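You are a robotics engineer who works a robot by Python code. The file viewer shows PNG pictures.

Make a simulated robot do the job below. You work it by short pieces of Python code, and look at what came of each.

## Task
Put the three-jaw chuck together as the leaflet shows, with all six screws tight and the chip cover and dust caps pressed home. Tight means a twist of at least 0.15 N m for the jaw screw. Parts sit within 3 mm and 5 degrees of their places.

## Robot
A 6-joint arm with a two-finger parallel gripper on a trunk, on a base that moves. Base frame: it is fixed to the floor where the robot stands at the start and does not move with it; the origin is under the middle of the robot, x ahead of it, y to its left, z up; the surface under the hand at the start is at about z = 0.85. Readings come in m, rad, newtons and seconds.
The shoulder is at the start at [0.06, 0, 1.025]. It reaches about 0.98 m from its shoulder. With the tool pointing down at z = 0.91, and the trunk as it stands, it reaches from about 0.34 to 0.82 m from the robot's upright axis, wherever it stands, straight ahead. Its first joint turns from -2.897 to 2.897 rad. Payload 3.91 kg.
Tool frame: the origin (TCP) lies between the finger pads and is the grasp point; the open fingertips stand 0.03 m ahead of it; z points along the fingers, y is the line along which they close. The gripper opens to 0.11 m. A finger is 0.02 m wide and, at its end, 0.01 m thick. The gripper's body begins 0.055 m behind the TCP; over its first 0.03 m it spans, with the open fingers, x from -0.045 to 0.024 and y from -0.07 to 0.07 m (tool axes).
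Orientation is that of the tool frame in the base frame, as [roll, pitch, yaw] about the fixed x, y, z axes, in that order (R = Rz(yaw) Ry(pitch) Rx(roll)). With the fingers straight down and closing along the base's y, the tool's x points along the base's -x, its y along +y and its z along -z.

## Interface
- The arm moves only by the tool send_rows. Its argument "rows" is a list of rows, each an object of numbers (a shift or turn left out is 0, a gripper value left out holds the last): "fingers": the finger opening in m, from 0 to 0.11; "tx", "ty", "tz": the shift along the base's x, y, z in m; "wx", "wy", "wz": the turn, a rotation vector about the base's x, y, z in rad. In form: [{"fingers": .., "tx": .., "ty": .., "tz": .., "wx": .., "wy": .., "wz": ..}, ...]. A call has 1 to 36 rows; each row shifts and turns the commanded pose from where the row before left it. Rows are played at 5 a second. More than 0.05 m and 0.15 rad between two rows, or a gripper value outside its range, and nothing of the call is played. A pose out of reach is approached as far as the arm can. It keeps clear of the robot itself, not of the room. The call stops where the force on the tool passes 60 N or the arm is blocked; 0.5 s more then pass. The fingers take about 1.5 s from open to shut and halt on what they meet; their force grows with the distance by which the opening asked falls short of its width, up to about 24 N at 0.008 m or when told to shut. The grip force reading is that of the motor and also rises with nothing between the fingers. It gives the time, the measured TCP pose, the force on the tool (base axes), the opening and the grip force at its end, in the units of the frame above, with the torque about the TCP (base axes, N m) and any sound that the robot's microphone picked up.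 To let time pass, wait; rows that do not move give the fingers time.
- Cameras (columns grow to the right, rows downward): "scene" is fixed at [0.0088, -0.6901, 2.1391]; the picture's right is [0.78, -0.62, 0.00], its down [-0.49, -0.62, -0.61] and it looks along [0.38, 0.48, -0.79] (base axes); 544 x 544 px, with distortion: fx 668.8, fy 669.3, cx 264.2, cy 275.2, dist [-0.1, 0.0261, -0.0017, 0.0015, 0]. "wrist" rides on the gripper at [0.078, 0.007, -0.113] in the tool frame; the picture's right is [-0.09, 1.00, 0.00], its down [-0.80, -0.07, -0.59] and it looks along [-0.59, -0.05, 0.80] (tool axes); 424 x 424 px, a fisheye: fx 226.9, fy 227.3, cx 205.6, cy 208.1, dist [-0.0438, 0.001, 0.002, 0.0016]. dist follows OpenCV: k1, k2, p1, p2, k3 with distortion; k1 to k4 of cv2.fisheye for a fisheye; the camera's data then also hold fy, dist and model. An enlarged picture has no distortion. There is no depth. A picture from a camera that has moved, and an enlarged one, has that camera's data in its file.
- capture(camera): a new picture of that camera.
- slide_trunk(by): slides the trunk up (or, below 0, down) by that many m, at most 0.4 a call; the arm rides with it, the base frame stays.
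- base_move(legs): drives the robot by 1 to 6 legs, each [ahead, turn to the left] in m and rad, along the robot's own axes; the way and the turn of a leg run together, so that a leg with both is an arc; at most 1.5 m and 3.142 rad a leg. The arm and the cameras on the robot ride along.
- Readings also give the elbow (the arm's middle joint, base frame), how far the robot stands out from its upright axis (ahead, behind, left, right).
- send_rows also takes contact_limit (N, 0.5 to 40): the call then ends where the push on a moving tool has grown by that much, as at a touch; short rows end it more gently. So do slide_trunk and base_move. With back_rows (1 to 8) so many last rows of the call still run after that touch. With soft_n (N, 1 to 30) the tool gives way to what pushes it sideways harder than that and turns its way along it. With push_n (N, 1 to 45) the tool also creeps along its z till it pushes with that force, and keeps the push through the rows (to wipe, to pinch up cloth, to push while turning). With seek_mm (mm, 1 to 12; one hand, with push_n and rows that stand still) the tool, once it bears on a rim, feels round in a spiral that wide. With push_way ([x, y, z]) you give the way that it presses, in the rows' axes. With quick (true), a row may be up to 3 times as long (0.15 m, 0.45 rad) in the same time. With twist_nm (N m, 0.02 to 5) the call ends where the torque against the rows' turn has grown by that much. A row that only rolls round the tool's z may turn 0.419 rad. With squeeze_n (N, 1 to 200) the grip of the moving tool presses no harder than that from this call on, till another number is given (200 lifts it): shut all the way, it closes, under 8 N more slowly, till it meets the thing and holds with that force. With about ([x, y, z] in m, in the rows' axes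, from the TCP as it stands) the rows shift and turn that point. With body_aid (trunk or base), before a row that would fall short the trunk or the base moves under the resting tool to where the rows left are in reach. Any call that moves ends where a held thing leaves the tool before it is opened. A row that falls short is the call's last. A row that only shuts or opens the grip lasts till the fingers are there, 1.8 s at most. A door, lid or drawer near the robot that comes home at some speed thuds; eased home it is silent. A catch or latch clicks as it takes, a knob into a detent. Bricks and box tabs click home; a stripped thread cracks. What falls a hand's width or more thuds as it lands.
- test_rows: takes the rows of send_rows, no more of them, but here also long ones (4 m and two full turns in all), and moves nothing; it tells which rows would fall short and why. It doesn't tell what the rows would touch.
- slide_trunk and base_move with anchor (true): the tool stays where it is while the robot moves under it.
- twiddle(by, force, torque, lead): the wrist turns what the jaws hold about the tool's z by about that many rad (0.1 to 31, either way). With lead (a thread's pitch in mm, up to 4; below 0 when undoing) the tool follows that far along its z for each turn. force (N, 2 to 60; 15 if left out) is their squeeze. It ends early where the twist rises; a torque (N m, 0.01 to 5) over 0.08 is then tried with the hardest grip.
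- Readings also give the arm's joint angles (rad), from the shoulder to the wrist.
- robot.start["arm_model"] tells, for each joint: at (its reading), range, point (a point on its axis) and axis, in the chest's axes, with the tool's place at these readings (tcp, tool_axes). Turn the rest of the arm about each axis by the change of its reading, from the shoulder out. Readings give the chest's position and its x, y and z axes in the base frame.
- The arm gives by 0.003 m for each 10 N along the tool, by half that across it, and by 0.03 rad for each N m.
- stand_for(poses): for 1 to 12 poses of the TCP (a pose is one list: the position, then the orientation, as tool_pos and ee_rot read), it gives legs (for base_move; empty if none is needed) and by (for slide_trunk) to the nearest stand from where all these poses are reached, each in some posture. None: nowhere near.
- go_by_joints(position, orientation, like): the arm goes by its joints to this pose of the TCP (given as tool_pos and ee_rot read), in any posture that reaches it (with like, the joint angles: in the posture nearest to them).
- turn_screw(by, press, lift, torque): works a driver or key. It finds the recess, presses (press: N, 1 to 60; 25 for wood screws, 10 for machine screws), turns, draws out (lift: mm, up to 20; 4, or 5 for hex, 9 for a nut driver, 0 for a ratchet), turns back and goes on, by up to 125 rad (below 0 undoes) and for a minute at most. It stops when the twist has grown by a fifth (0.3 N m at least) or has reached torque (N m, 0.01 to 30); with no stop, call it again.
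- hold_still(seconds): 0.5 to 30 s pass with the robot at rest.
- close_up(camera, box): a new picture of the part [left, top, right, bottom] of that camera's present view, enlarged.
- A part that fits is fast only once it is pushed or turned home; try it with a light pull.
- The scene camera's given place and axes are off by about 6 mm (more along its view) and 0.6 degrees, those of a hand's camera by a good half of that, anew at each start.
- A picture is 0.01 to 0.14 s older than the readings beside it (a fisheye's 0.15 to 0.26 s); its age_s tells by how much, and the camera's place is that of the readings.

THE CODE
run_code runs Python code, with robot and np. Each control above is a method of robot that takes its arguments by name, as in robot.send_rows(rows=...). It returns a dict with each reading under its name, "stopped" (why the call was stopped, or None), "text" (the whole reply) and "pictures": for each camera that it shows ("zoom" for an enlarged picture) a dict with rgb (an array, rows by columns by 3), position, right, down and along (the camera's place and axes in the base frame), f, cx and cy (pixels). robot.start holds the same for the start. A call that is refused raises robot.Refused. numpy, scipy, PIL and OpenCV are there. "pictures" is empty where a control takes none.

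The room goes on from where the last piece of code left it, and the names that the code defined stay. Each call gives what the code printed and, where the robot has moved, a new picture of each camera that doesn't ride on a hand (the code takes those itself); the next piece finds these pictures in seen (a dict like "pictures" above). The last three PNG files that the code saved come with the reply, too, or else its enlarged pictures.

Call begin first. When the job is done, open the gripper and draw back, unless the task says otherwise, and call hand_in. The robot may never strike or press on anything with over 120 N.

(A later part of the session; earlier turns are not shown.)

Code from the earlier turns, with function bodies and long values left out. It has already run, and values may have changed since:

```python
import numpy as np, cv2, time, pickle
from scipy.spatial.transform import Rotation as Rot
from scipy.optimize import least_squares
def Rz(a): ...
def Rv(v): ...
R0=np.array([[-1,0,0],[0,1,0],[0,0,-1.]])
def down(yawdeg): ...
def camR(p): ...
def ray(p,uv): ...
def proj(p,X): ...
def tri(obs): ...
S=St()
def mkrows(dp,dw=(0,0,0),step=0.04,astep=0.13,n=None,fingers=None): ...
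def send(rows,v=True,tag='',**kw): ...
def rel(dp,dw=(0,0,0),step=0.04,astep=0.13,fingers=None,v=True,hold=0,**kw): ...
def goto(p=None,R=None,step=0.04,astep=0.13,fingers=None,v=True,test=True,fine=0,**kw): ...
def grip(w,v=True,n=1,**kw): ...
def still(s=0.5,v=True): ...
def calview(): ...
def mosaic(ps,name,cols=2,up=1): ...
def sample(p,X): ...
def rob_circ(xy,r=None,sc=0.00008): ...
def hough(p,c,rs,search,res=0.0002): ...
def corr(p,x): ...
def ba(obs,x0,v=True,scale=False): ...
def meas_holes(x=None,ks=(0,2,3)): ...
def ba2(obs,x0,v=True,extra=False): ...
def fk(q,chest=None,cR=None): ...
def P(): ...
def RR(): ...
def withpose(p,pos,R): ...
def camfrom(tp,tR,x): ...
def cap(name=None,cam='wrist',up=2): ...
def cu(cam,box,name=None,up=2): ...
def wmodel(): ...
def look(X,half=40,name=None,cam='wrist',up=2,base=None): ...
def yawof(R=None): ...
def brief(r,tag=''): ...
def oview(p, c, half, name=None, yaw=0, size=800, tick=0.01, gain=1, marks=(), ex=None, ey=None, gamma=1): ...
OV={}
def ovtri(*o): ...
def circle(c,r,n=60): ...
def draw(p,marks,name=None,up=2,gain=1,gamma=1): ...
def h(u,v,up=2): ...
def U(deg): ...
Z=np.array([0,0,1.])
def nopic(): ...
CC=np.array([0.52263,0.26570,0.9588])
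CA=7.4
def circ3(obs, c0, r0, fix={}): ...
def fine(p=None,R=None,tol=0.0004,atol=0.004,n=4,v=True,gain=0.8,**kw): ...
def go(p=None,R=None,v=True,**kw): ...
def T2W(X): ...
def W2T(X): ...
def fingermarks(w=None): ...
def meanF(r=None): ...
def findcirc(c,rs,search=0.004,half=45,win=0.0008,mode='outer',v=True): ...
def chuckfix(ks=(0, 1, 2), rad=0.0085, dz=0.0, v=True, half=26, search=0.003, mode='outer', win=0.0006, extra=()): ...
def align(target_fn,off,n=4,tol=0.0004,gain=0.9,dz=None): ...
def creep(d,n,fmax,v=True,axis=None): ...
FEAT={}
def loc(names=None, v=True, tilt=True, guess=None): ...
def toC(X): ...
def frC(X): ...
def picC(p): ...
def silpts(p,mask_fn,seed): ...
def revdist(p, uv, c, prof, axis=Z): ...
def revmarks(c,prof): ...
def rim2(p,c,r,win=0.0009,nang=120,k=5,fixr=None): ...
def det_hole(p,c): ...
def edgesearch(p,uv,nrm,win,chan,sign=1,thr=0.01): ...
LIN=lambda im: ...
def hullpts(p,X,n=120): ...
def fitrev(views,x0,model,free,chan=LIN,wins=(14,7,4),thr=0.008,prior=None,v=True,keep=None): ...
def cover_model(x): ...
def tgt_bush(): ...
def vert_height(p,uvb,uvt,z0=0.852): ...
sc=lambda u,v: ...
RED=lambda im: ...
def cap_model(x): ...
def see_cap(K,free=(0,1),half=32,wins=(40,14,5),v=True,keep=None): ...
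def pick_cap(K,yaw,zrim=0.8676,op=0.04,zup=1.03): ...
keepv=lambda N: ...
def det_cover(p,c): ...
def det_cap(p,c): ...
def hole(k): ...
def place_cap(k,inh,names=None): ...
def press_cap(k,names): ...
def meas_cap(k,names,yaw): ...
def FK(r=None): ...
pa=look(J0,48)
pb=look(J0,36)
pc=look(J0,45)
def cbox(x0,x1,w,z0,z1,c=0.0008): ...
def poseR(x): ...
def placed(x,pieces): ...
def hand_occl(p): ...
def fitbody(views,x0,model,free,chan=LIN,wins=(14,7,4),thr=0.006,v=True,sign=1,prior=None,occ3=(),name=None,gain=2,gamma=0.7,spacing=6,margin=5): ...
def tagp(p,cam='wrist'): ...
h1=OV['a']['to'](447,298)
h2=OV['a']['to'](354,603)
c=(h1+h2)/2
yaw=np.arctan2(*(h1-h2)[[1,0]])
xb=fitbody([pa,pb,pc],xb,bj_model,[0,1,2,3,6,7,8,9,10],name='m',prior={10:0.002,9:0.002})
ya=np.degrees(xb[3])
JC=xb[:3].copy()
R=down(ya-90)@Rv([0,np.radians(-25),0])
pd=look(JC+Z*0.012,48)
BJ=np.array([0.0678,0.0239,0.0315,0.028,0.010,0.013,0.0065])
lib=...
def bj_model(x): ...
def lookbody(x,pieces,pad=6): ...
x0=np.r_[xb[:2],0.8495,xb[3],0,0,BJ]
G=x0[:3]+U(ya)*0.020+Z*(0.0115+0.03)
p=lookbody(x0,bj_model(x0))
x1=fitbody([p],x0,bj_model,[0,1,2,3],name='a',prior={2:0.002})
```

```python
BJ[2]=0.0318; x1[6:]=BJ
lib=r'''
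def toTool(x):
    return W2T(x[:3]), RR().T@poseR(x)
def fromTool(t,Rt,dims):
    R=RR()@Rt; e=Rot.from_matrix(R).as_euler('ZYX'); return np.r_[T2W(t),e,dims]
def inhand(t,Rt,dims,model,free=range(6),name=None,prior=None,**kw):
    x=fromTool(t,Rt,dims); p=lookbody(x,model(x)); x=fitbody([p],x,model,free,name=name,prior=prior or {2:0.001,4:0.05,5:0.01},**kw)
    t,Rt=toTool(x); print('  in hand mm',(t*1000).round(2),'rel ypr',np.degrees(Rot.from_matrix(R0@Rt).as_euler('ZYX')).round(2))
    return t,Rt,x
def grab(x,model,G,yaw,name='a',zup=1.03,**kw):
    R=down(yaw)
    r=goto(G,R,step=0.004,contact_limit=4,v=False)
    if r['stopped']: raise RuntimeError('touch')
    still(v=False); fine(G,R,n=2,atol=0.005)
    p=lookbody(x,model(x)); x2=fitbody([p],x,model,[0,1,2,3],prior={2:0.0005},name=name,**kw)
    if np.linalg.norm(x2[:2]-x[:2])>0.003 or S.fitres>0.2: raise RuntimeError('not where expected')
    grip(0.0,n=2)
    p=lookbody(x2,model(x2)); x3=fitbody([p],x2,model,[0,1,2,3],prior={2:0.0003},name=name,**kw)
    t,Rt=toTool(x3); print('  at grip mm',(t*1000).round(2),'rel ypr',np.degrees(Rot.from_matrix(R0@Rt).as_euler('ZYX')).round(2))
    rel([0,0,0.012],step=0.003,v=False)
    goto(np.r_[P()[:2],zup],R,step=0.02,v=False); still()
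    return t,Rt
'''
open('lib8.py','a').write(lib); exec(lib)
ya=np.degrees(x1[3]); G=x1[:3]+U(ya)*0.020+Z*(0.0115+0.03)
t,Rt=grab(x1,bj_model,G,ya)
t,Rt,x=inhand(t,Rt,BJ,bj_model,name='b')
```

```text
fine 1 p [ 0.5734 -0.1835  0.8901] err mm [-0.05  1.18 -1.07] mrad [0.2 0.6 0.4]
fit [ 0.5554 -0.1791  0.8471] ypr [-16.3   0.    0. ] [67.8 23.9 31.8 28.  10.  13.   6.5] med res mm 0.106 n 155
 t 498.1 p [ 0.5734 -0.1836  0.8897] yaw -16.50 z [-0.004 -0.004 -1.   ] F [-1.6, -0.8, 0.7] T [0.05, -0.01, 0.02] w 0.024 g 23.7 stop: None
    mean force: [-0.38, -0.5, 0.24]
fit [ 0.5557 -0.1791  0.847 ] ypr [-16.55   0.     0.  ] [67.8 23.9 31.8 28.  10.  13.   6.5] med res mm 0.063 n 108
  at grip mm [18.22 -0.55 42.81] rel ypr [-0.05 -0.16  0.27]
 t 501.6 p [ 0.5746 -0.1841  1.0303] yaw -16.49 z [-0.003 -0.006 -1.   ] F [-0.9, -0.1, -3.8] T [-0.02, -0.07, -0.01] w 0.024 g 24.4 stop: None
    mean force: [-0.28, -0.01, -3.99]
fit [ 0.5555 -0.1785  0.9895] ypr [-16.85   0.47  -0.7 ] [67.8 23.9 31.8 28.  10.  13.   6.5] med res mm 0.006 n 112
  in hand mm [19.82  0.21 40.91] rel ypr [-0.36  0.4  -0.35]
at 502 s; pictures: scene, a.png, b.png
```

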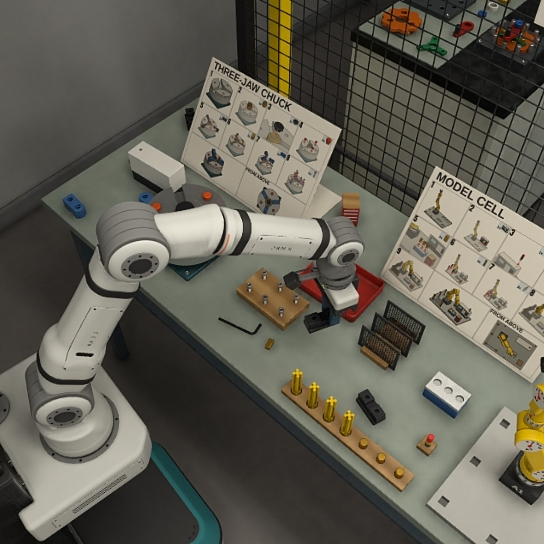

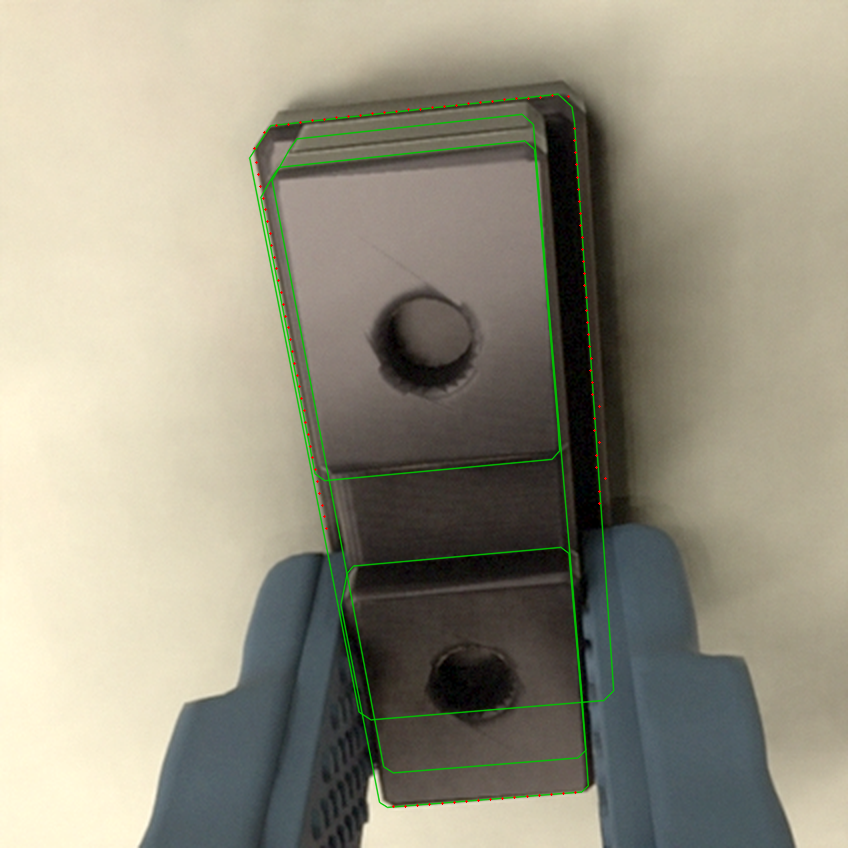

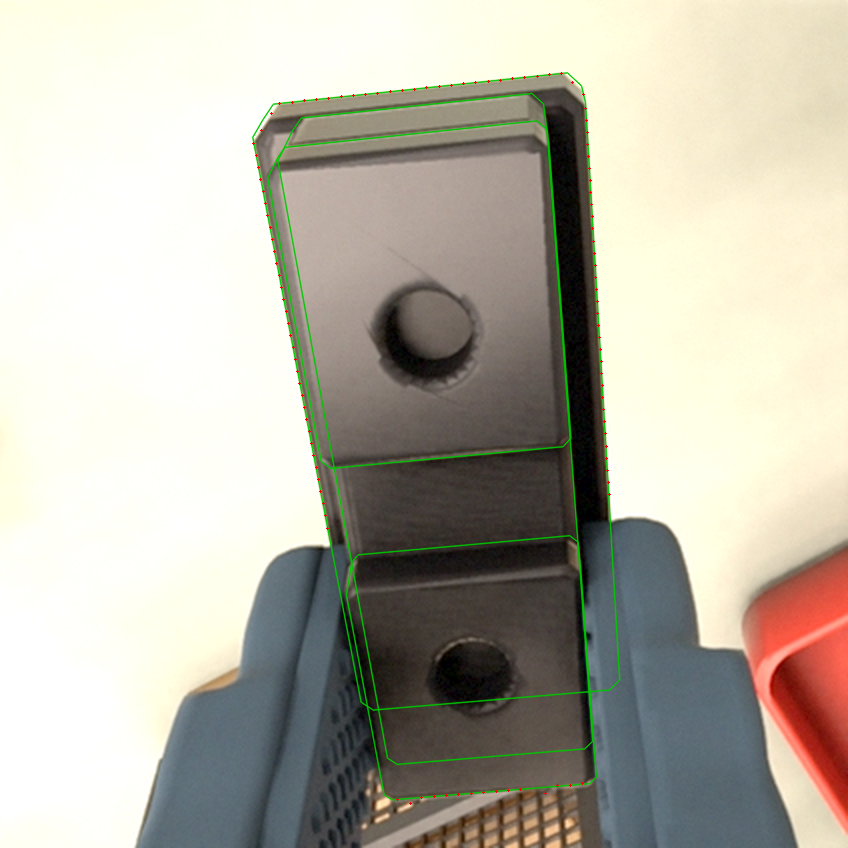

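```python
SA=[CA+180,CA-60,CA+60]
def jaw_tool_pose(t,Rt,pos,yaw):
    # tool pose that puts the held body at pos with the given yaw, level
    R=Rz(np.radians(yaw))@Rt.T; return np.asarray(pos)-R@t,R
a=SA[1]
pos=CC+U(a)*0.143+Z*(-0.025+0.001)
tp,R=jaw_tool_pose(t,Rt,pos,a); print(tp,yawof(R),R[:,2])
goto(np.r_[P()[:2],1.05],None,v=False)
goto(np.r_[tp[:2],1.05],R,v=False)
goto(tp+Z*0.04,R,v=False); still(v=False); loc()
r=goto(tp,R,step=0.005,contact_limit=4,v=False); r=still(); loc()
cap('a')
p=look(CC+U(a)*0.095,60,'b')
```

```text
[0.6211 0.1364 0.9758] -52.24603246319126 [ 0.0091 -0.002  -1.    ]
  loc d [0.4 0.3 0. ] rot [0. 0. 0.] res -1.00 []
 t 508.1 p [0.6233 0.1353 0.9749] yaw -52.10 z [ 0.013 -0.003 -1.   ] F [-0.4, -0.6, -3.8] T [-0.07, -0.07, 0.01] w 0.0238 g 24.6 stop: None
    mean force: [-0.03, -0.03, -3.52]
  loc d [0.4 0.3 0. ] rot [0. 0. 0.] res -1.00 []
at 508 s; pictures: scene, a.png, b.png
```

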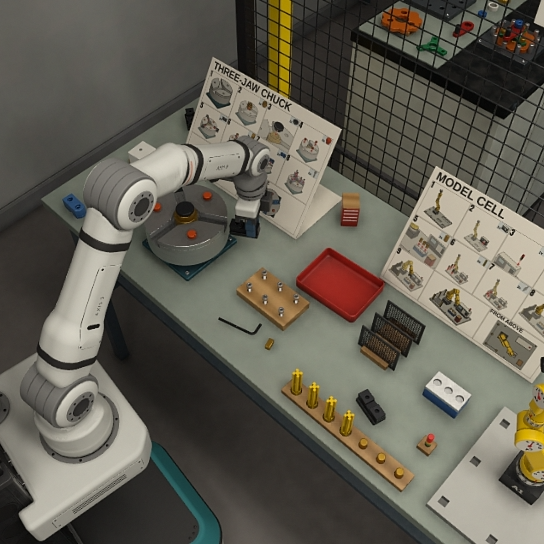

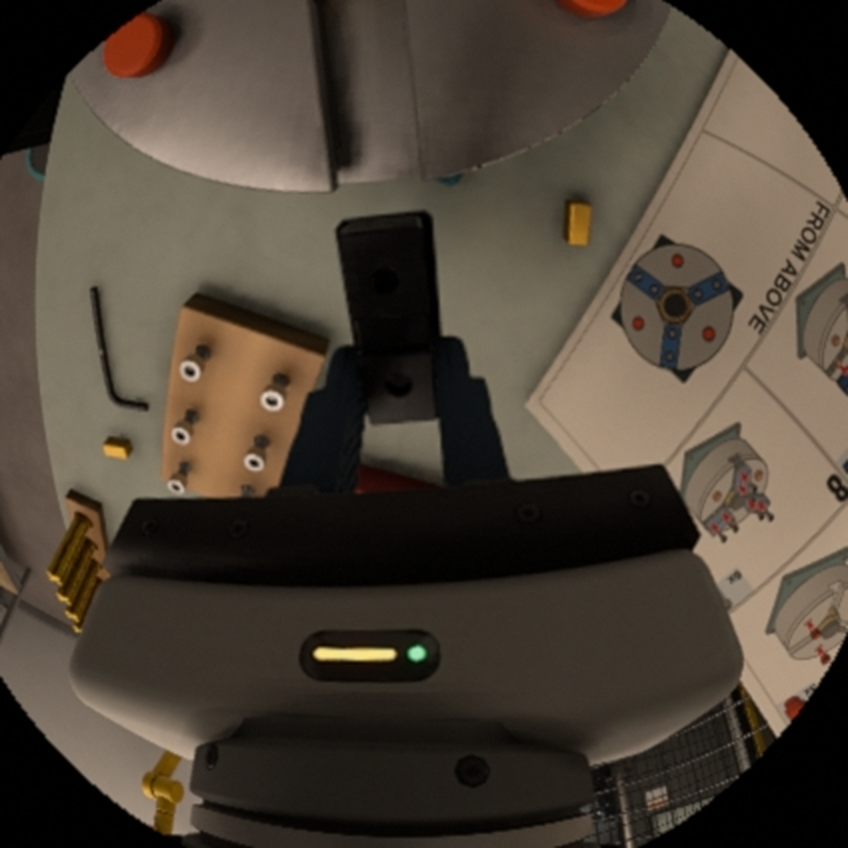

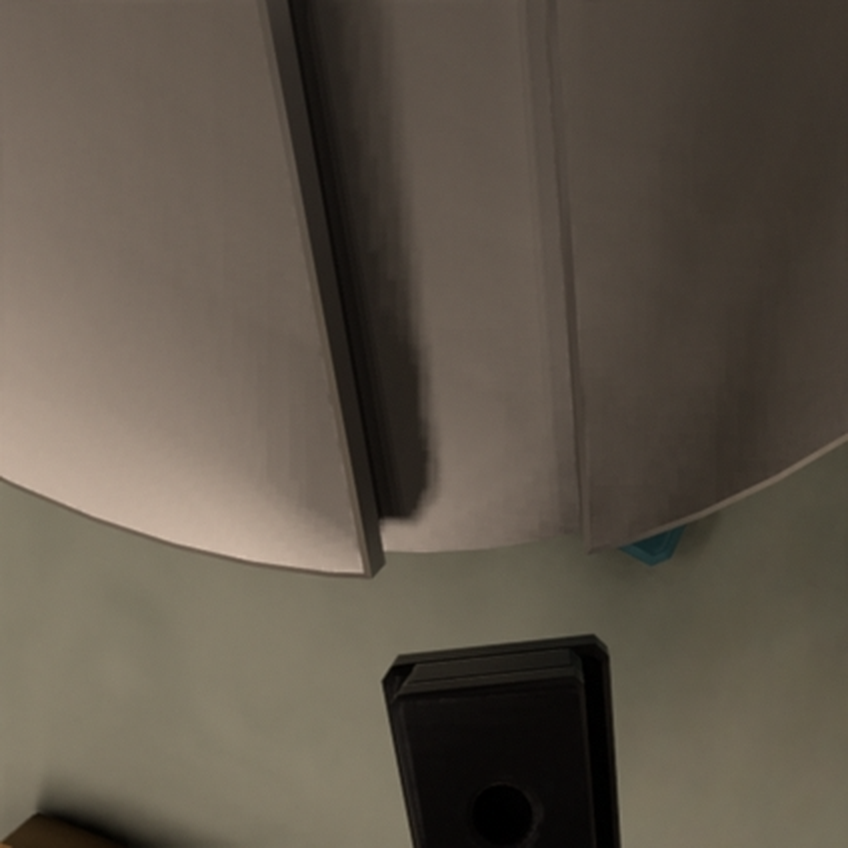

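```python
t,Rt,x=inhand(t,Rt,BJ,bj_model,name='b')
def slotprof(p,a,s0,s1,dz=-0.0004):
    lat=np.arange(-0.02,0.02,0.00005); ss=np.linspace(s0,s1,40)
    X=CC+Z*dz+ss[:,None,None]*U(a)+lat[None,:,None]*U(a+90)
    L=np.log(sample(p,X).mean(2)+15).mean(0); g=np.gradient(cv2.GaussianBlur(L[None].astype(np.float32),(0,0),1.5)[0])
    pk=[(round(lat[j]*1000,2),round(float(g[j])*1000,1)) for j in range(2,len(g)-2) if abs(g[j])>0.0015 and abs(g[j])>=abs(g[j-1]) and abs(g[j])>abs(g[j+1]) and 0.010<abs(lat[j])<0.0165]
    return pk
p=look(CC+U(a)*0.08,60)
for s0 in(0.055,0.07,0.086): print(s0,slotprof(p,a,s0,s0+0.01))
nose=x[:3]-poseR(x)@[0.0339,0,0]
print('nose s,lat,z',(nose-CC)@U(a),(nose-CC)@U(a+90),(nose-CC)[2]+0.025,'yaw err',np.degrees(x[3])-a,'pitch',np.degrees(x[4]))
oview(p,CC+U(a)*0.085,0.03,'a',yaw=a+180,tick=0.005,gain=1.5);
```

```text
fit [0.6119 0.1509 0.9341] ypr [-52.43  -0.84   0.15] [67.8 23.9 31.8 28.  10.  13.   6.5] med res mm 0.002 n 112
  in hand mm [19.69  0.2  40.62] rel ypr [-0.33 -0.25 -0.35]
0.055 [(np.float64(-11.65), -18.3), (np.float64(-11.25), 6.0), (np.float64(-10.8), -71.3), (np.float64(-10.35), 5.3), (np.float64(10.55), -5.2), (np.float64(11.5), -7.7), (np.float64(12.05), 2.3), (np.float64(13.1), 1.6), (np.float64(13.65), -11.3), (np.float64(14.15), 3.6), (np.float64(14.85), 9.1), (np.float64(16.35), -1.8)]
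0.07 [(np.float64(-12.95), -1.6), (np.float64(-11.7), -15.9), (np.float64(-11.3), 4.8), (np.float64(-10.75), -85.7), (np.float64(-10.3), 7.3), (np.float64(10.2), -3.6), (np.float64(11.2), -6.0), (np.float64(13.8), -26.9), (np.float64(14.25), 1.8), (np.float64(14.8), 22.0), (np.float64(15.3), -1.7), (np.float64(15.9), -1.9)]
0.086 [(np.float64(-15.95), -2.3), (np.float64(-11.65), -25.6), (np.float64(-10.75), -79.9), (np.float64(-10.25), 11.7), (np.float64(10.95), -5.9), (np.float64(12.35), -2.0), (np.float64(12.8), -1.5), (np.float64(13.75), -23.7), (np.float64(14.2), 19.0), (np.float64(15.05), -3.4)]
nose s,lat,z 0.1115038118045539 0.00106742598799135 -0.00022290741630983518 yaw err 0.16795422448543462 pitch -0.8367328439710301
at 508 s; pictures: b.png, a.png
```

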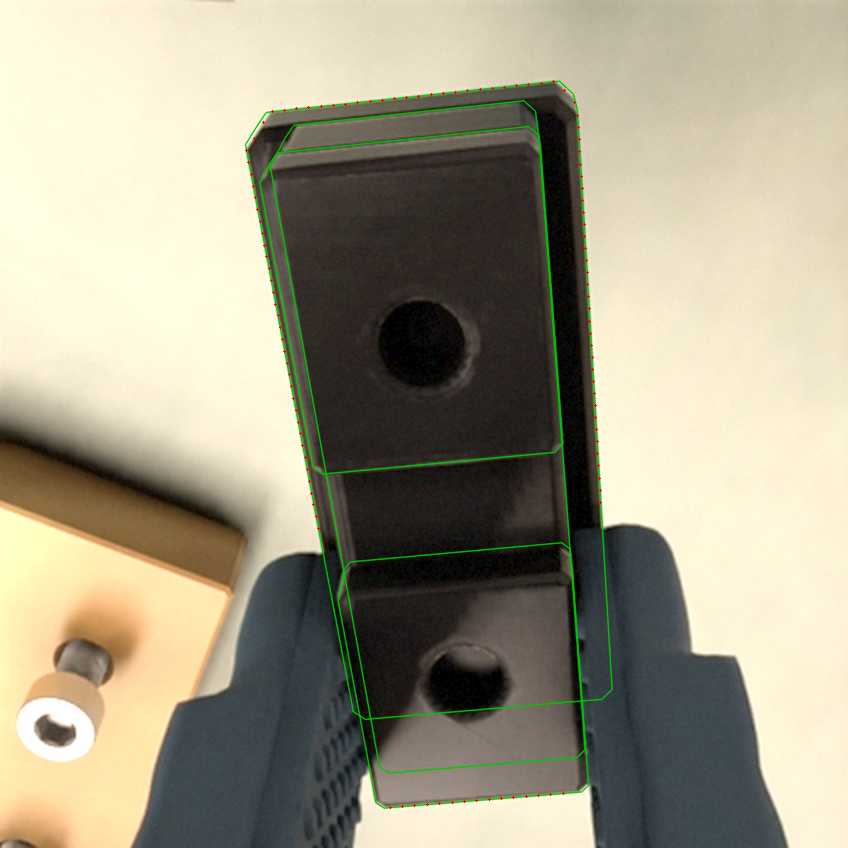

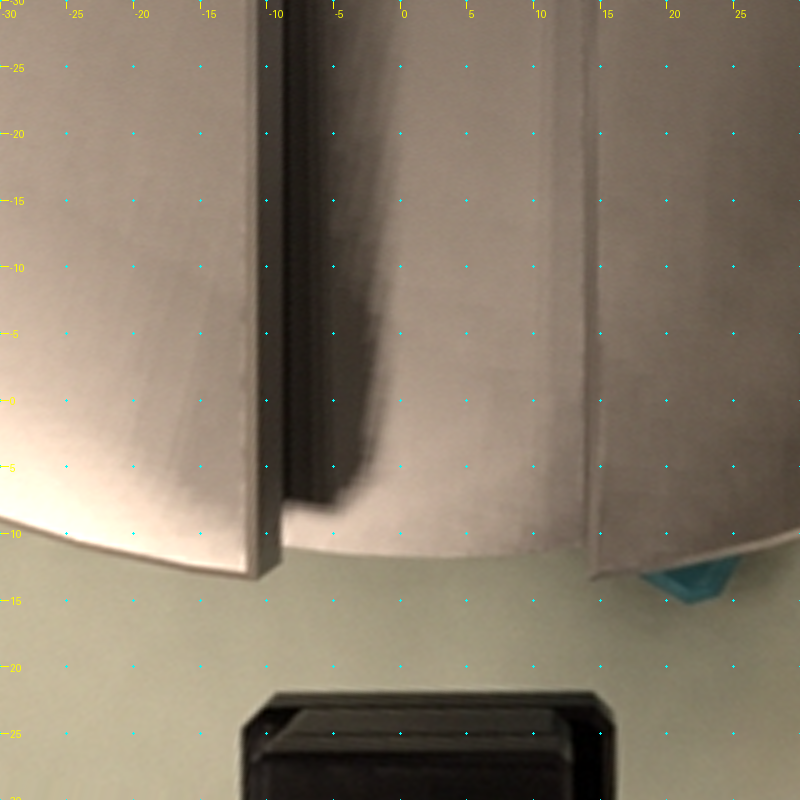

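```python
lib=r'''
def slotfix(a,v=True):
    p=look(CC+U(a)*0.08,55); out=[]
    for s0 in(0.055,0.07,0.086):
        lat=np.arange(-0.02,0.02,0.00005); ss=np.linspace(s0,s0+0.01,40)
        X=CC+Z*(S.dz-0.0004)+ss[:,None,None]*U(a)+lat[None,:,None]*U(a+90)
        L=np.log(sample(p,X).mean(2)+15).mean(0); g=np.abs(np.gradient(cv2.GaussianBlur(L[None].astype(np.float32),(0,0),1.5)[0]))
        g=np.sqrt(np.minimum(g,0.03)); cs=np.arange(-0.004,0.004,0.00005)
        sc=sum(np.interp(cs+o,lat,g) for o in(-0.01322,-0.0123,0.0123,0.01322))
        out.append(cs[sc.argmax()])
    out=np.array(out); sl=np.polyfit([0.06,0.075,0.091],out,1)
    if v: print('  slot lat',(out*1000).round(2))
    return np.median(out)
'''
open('lib8.py','a').write(lib); exec(lib)
rel([0,0,0.045],step=0.02,v=False)
rel(-U(a)*0.055,step=0.02,v=False); still(v=False); xx=loc(); zs=[xx[2]]
rel(U(a)*0.008,v=False); still(v=False); xx=loc(); zs.append(xx[2])
S.dz=np.mean(zs)
rel(U(a)*0.047,step=0.02,v=False)
def jaw_target(a,s,lat,up=0.0011):
    return jaw_tool_pose(t,Rt,CC+U(a)*s+U(a+90)*lat+Z*(-0.025+up+S.dz),a)
Rt=Rt@Rv([0,np.radians(0.3),0]); print(np.degrees(Rot.from_matrix(R0@Rt).as_euler('ZYX')))
tp,R=jaw_target(a,0.141,0.0012)
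r=goto(tp,R,step=0.005,contact_limit=4,v=False); still(v=False)
def jaw_state(a,v=True):
    lat=slotfix(a,v); x=fromTool(t,Rt,BJ); nose=x[:3]-poseR(x)@[0.0339,0,0]
    e=np.array([(nose-CC)@U(a),(nose-CC)@U(a+90)-lat,(nose-CC)[2]+0.025-S.dz])
    ye=(np.degrees(x[3])-a+180)%360-180
    if v: print('  nose s %.1f lat %.2f up %.2f yaw %.2f pitch %.2f roll %.2f'%(*(e*1000),ye,np.degrees(x[4]),np.degrees(x[5])))
    return e,ye,x
def jaw_align(a,n=5):
    for i in range(n):
        e,ye,x=jaw_state(a)
        if abs(e[1])<0.0003 and abs(e[2]-0.0011)<0.0005 and abs(ye)<0.35 and abs(x[4])<0.008: break
        if i==n-1: break
        Rw=Rz(np.radians(a))@Rt.T; dw=Rot.from_matrix(Rw@RR().T).as_rotvec()*0.7
        if np.linalg.norm(dw)<0.003: dw*=0
        nose=x[:3]-poseR(x)@[0.0339,0,0]
        d=(-e[1]*U(a+90)+(0.0011-e[2])*Z)*0.8-np.cross(dw,nose-P())
        rel(d,dw,v=False,hold=2)
    return e
e=jaw_align(a)
```

```text
loc d [0.16 0.69 0.24] rot [-0.   0.  -0.4] res 0.01 [('cover', 21.9, 1.0), ('c0', 10.5, 1.0), ('c2', 10.5, 1.0)]
  loc d [0.33 0.51 0.01] rot [-0. -0.  1.] res 0.00 [('c0', 10.5, 1.0), ('c2', 10.5, 1.0)]
[-0.3347  0.0473 -0.3474]
  slot lat [1.15 0.95 1.1 ]
  nose s 106.5 lat -1.56 up -0.08 yaw 0.13 pitch -0.13 roll -0.17
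  slot lat [0.6 0.6 0.8]
  nose s 107.1 lat 0.13 up 1.68 yaw 0.13 pitch -0.13 roll -0.17
  slot lat [1.5 1.6 1.7]
  nose s 105.9 lat -0.37 up 2.21 yaw 0.11 pitch 0.37 roll 0.36
  slot lat [1.45 1.45 1.45]
  nose s 106.1 lat 0.02 up 1.53 yaw -0.13 pitch 0.07 roll -0.02
at 519 s; pictures: scene, 1296_zoom.png, 1298_zoom.png, 1300_zoom.png
```

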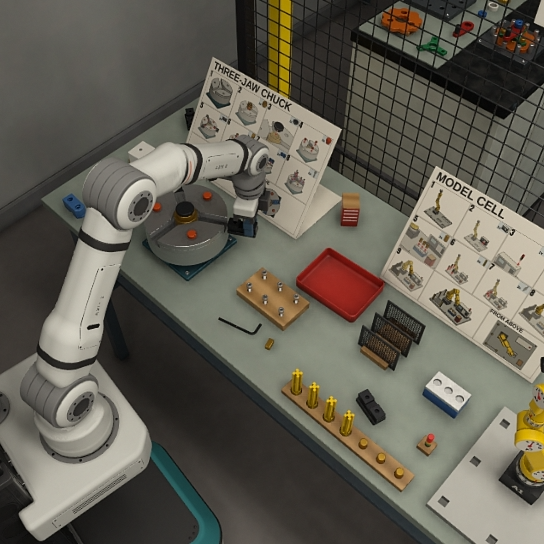

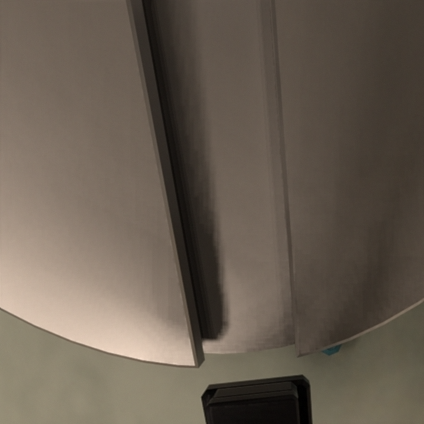

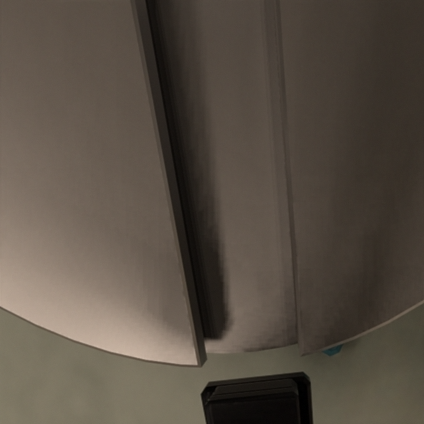

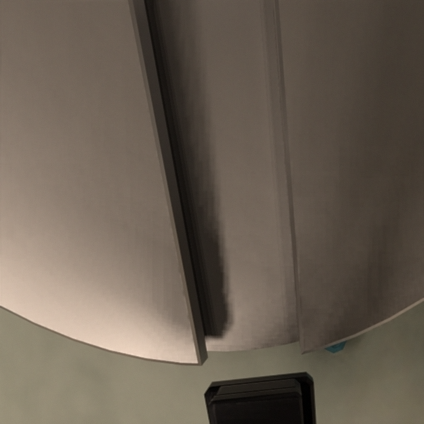

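```python
lib=r'''
def jaw_slide(a,send_=0.112,fmax=5):
    F0=meanF(still(v=False))
    for i in range(40):
        s=(P()-CC)@U(a)
        if s<send_+0.0007: break
        nose_s=s-0.0536
        st=0.002 if nose_s>0.092 else 0.006
        st=min(st,s-send_)
        r=send(mkrows(-U(a)*st,step=0.002)+[{},{},{}],v=False,contact_limit=6)
        F=meanF(r)-F0; Fl=np.array([F@U(a),F@U(a+90),F[2]])
        print('   nose s %.1f z %.4f F(out,lat,up)'%(((P()-CC)@U(a)-0.0536)*1000,P()[2]),Fl.round(1),r['wrist_torque'])
        if Fl[0]>fmax or r['stopped']: return False
        # give way to side forces
        c=np.zeros(3)
        if abs(Fl[1])>1.5: c+=U(a+90)*np.clip(Fl[1]*0.0002,-0.0006,0.0006)
        if Fl[2]>4 or Fl[2]<-1.5: c+=Z*np.clip(Fl[2]*0.00015,-0.0006,0.0006)
        if c.any(): rel(c,v=False)
    return True
'''
open('lib8.py','a').write(lib); exec(lib)
ok=jaw_slide(a); print(ok)
look(CC+U(a)*0.09,75,'a')
```

```text
nose s 104.8 z 0.9753 F(out,lat,up) [-0.7 -0.1 -0.3] [-0.06, -0.08, 0.01]
   nose s 102.6 z 0.9764 F(out,lat,up) [-0.5 -0.1 -0.1] [-0.09, -0.06, 0.0]
   nose s 101.3 z 0.9752 F(out,lat,up) [-0.8  0.  -0.2] [-0.06, -0.02, -0.01]
   nose s 99.1 z 0.9758 F(out,lat,up) [-0.2 -0.3 -0.3] [-0.07, -0.05, 0.01]
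   nose s 96.9 z 0.9754 F(out,lat,up) [0.1 0.1 1. ] [-0.02, 0.02, -0.02]
   nose s 95.1 z 0.9760 F(out,lat,up) [-0.5 -0.5 -0.4] [-0.12, -0.01, 0.05]
   nose s 93.2 z 0.9766 F(out,lat,up) [-0.4  0.   0.2] [-0.06, -0.07, -0.01]
   nose s 90.3 z 0.9753 F(out,lat,up) [-0.7  0.4  0.7] [-0.06, -0.02, -0.03]
   nose s 85.0 z 0.9763 F(out,lat,up) [-0.5  0.1 -0.4] [-0.05, -0.05, 0.0]
   nose s 80.0 z 0.9754 F(out,lat,up) [-0.6  0.2  0.1] [-0.04, -0.05, -0.02]
   nose s 73.6 z 0.9764 F(out,lat,up) [-0.7  0.2 -0.2] [-0.04, -0.02, -0.04]
   nose s 66.2 z 0.9756 F(out,lat,up) [-0.5 -0.1 -0.4] [-0.06, -0.06, 0.02]
   nose s 60.3 z 0.9756 F(out,lat,up) [-0.4 -0.1 -0.3] [-0.08, -0.06, 0.01]
   nose s 57.9 z 0.9754 F(out,lat,up) [-0.8  0.1  0.1] [-0.06, -0.04, -0.01]
True
at 536 s; pictures: scene, a.png
```

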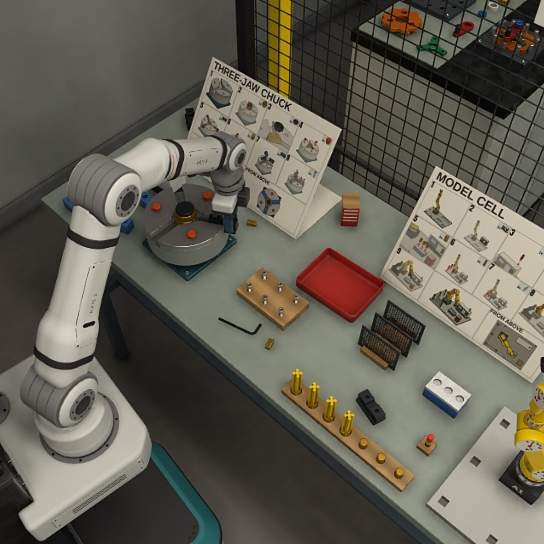

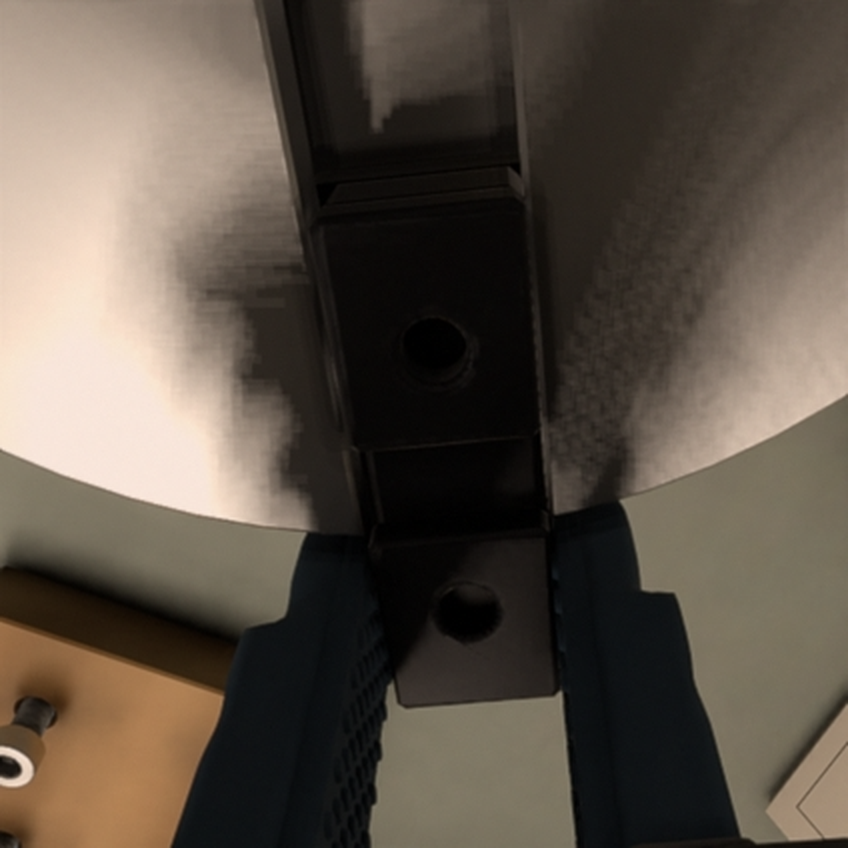

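```python
lib=r'''
def jaw_push(a):
    rel([0,0,-0.0012],v=False,hold=2)
    grip(0.036)
    rel(U(a)*0.032+Z*0.0045,step=0.008,v=False)
    grip(0.0,v=False)
    lat=slotfix(a)
    tp=CC+U(a)*((P()-CC)@U(a))+U(a+90)*lat+Z*(S.dz-0.007+0.03)
    fine(tp,down(a),n=3)
    F0=meanF(still(v=False))
    s=(P()-CC)@U(a)
    r=rel(-U(a)*(s-0.112),step=0.002,contact_limit=6,hold=2)
    return F0
def jaw_see(a,s=0.062,name=None,v=True):
    # the two threaded holes in the chuck frame
    out=[]
    for o in(-0.018,0.018):
        c=frC(CC+U(a)*(s+o)+Z*0.003); p=look(c,28); b=hough(p,c,np.arange(0.0038,0.0047,0.0001),0.006,res=0.0001)
        out.append(np.r_[(toC(b[1])-CC)@U(a),(toC(b[1])-CC)@U(a+90),b[2],b[0]/1000])
    if v: print('  jaw holes (s,lat,r,score)',(np.array(out)*1000).round(2).tolist())
    return np.array(out)
'''
open('lib8.py','a').write(lib); exec(lib)
F0=jaw_push(a)
loc()
p=look(CC+U(a)*0.07,70); oview(picC(p),CC+U(a)*0.062+Z*0.003,0.05,'a',yaw=a+180,gain=2,gamma=0.7);
```

```text
t 537.2 p [0.5916 0.1782 0.9745] yaw -52.30 z [ 0.008  0.001 -1.   ] F [0.2, 0.7, 0.3] T [0.03, 0.03, -0.01] w 0.0359 g 0.0 stop: None
    mean force: [-0.31, -0.45, -0.29]
  slot lat [1.15 1.25 1.15]
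fine 2 p [0.6122 0.1507 0.9818] err mm [ 0.42 -0.25 -0.13] mrad [ 0.3  5.9 -6. ]
 t 546.4 p [0.5917 0.1786 0.9821] yaw -52.41 z [ 0.     0.006 -1.   ] F [0.2, 0.7, -0.8] T [0.0, -0.02, -0.02] w 0.0 g 18.6 stop: None
    mean force: [0.26, -0.2, 0.2]
  loc d [0.59 1.39 0.7 ] rot [-0.  -0.   0.6] res 0.00 [('c0', 10.5, 1.0), ('c2', 10.5, 1.0)]
at 546 s; pictures: scene, a.png
```

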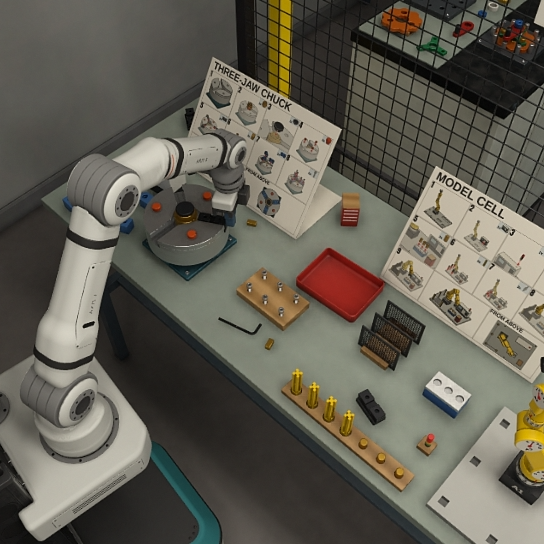

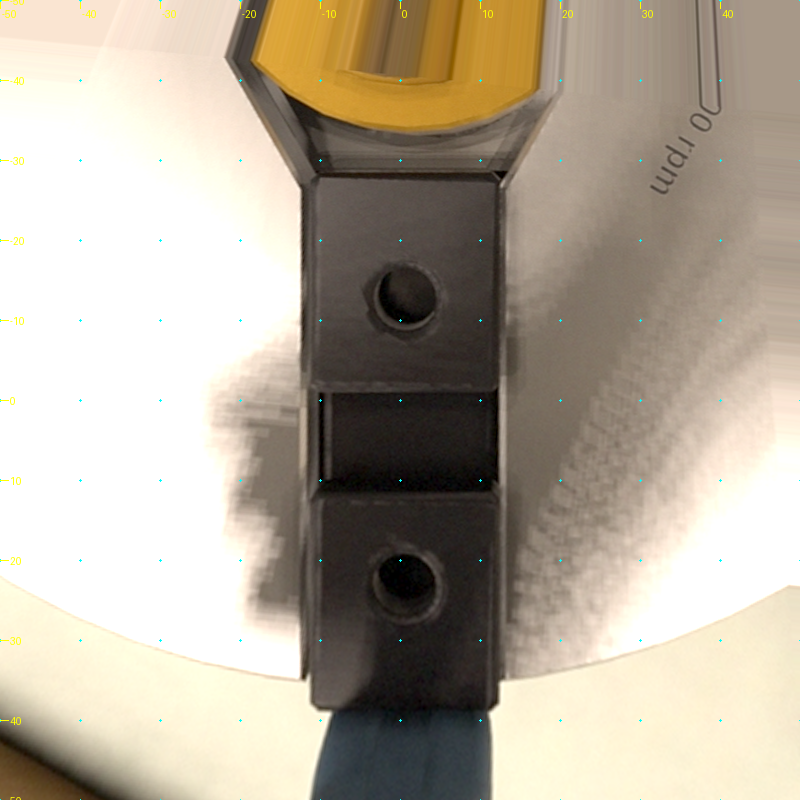

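```python
r=creep(-U(a)*0.001,10,5.5)
loc()
p=look(CC+U(a)*0.06,70); oview(picC(p),CC+U(a)*0.062+Z*0.003,0.05,'a',yaw=a+180,gain=2,gamma=0.7);
jaw_see(a)
```

```text
p [0.5917 0.1782 0.982 ] F [ 0.61 -0.66 -0.11] w 0.0 []
   p [0.5904 0.1795 0.9825] F [ 0.54 -0.64  0.15] w 0.0 []
   p [0.5892 0.1807 0.9818] F [ 0.6  -0.98  0.06] w 0.0 []
   p [0.5892 0.1803 0.9815] F [ 0.66 -0.91  0.07] w 0.0 []
   p [0.5887 0.1813 0.9826] F [ 0.66 -1.32  0.03] w 0.0 []
   p [0.5883 0.183  0.9815] F [ 0.73 -1.07  0.06] w 0.0 []
   p [0.5884 0.1825 0.9826] F [ 1.86 -1.87  0.17] w 0.0 []
   p [0.5876 0.1833 0.983 ] F [ 1.82 -2.02  1.09] w 0.0 []
   p [0.5872 0.184  0.9828] F [ 3.62 -3.75  0.61] w 0.0 []
   p [0.5871 0.1841 0.9828] F [ 3.92 -6.98  0.46] w 0.0 []
  loc d [0.4  1.17 1.06] rot [-0.  -0.   1.9] res 0.11 [('cover', 21.9, 1.0), ('c0', 10.5, 1.0), ('c2', 10.5, 1.0)]
  jaw holes (s,lat,r,score) [[42.21, 0.62, 3.9, 0.88], [77.96, 0.3, 3.8, 0.87]]
at 555 s; pictures: scene, a.png
```

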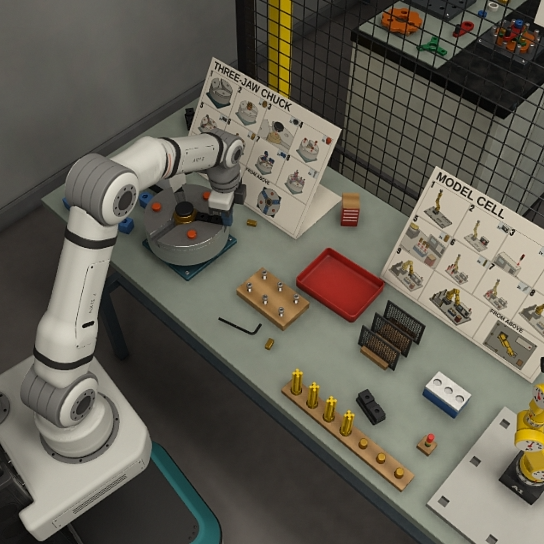

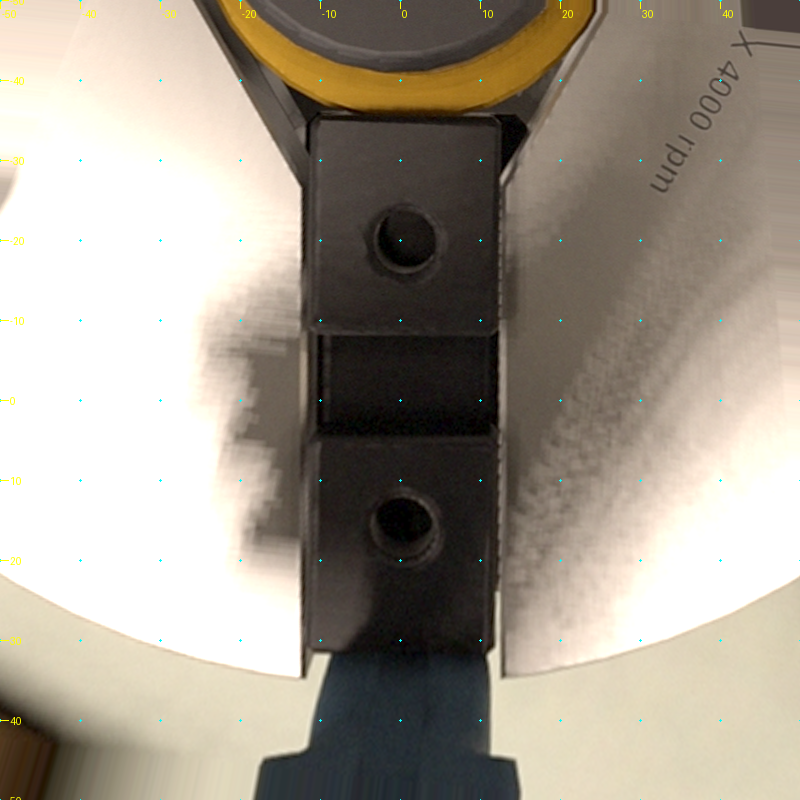

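```python
rel(U(a)*0.012,step=0.004,v=False)
rel([0,0,0.07],step=0.02,v=False)
COVF=FEAT.pop('cover')
grip(0.045,v=False)
J0=np.array([0.565,-0.345,0.875])
goto([0.60,-0.1,1.07],down(0),v=False)
goto([0.60,-0.30,1.05],down(60),v=False); r=still()
pa=look(J0,48); oview(pa,J0,0.05,'a',gain=2,gamma=0.7); cap('b')
```

```text
t 563.4 p [ 0.6009 -0.3     1.0518] yaw 59.56 z [ 0.001  0.001 -1.   ] F [-0.5, 0.0, -0.4] T [0.03, 0.01, 0.01] w 0.0448 g 0.1 stop: None
    mean force: [0.05, 0.08, -0.06]
at 563 s; pictures: scene, a.png, b.png
```

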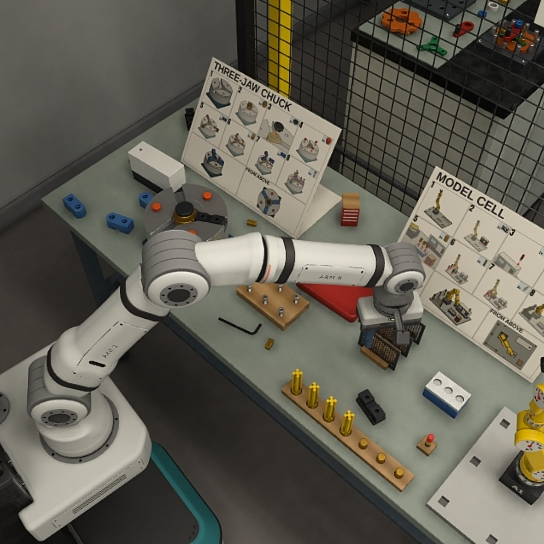

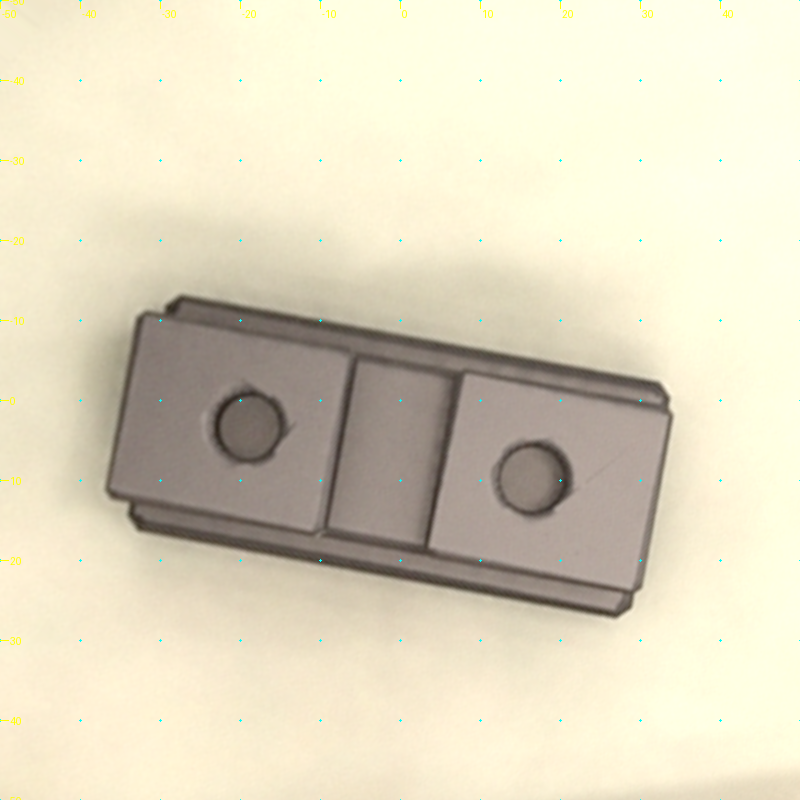

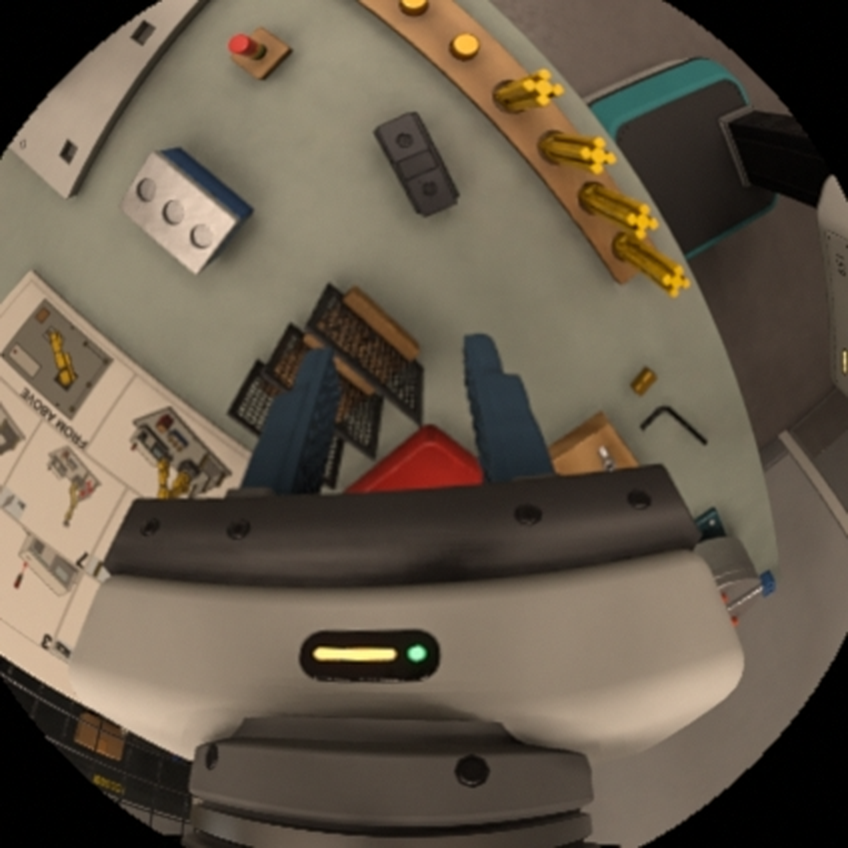

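```python
h1=OV['a']['to'](250,427); h2=OV['a']['to'](533,478)
c=(h1+h2)/2; yaw=np.arctan2(*(h1-h2)[[1,0]])
x0=np.r_[c[:2],0.849,yaw,0,0,BJ]; x0=fitbody([pa],x0,bj_model,[0,1,2,3],prior={2:0.002})
pp=look([0.49,-0.30,0.92],60,'a')
goto([0.53,-0.36,1.05],down(0),v=False); r=still()
pq=look([0.49,-0.30,0.92],60,'b')
```

```text
fit [ 0.5584 -0.3438  0.8502] ypr [79.66  0.    0.  ] [67.8 23.9 31.8 28.  10.  13.   6.5] med res mm 0.005 n 99
 t 566.5 p [ 0.5304 -0.3597  1.0485] yaw 0.33 z [ 0.    -0.002 -1.   ] F [-0.5, -0.1, 0.2] T [0.01, 0.0, 0.0] w 0.0448 g 0.1 stop: None
    mean force: [-0.22, -0.12, 0.33]
at 567 s; pictures: scene, a.png, b.png
```

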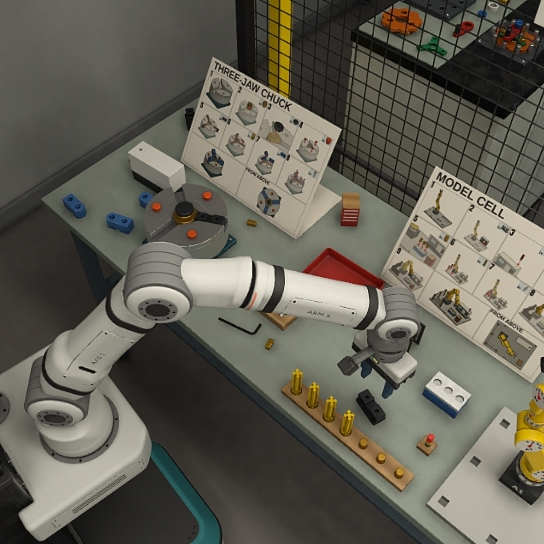

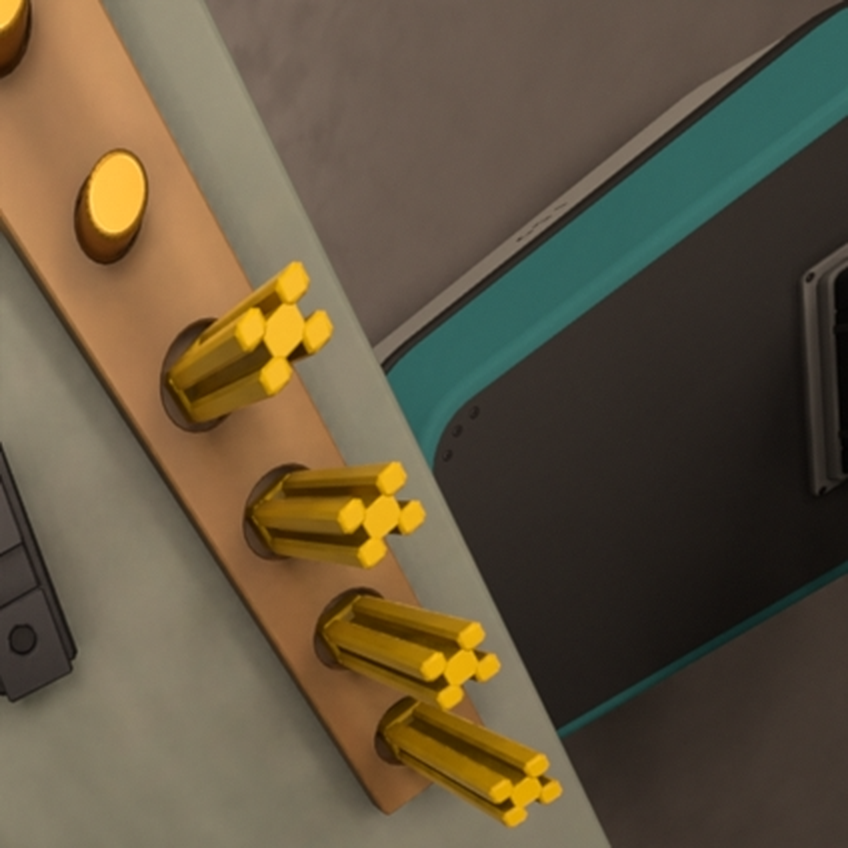

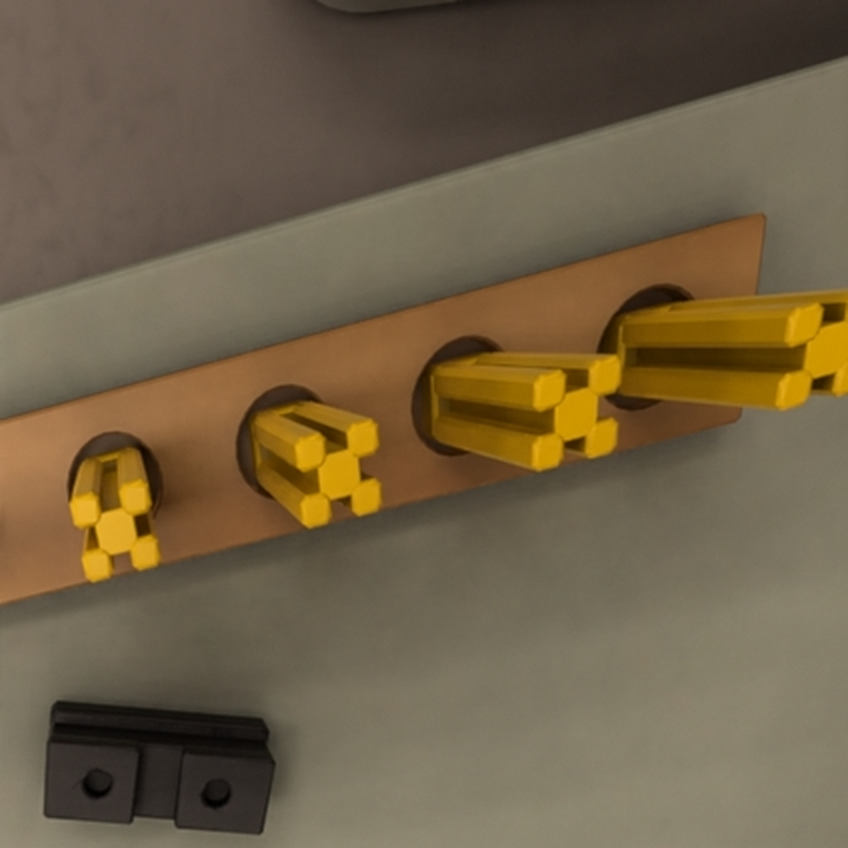

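```python
ya=np.degrees(x0[3])
for ua,ub in[((284,331),(115,531)),((381,516),(339,473)),((460,666),(576,413))]:
    X,e=tri([(pp,h(*ua)),(pq,h(*ub))]); 
    print(X,np.round(e,4),'lat',(X-x0[:3])@U(ya+90),'along',(X-x0[:3])@U(ya))
```

```text
[ 0.4804 -0.35    0.9395] [0.0007 0.0007] lat 0.07562869257312371 along -0.02014840110573967
[ 0.4746 -0.3056  0.9389] [0.0005 0.0005] lat 0.08932191970490706 along 0.022566277270432412
[ 0.469  -0.2613  0.9391] [0.0004 0.0004] lat 0.10282223642543278 along 0.06513343382045093
at 567 s; pictures: none, as the robot has not moved
```

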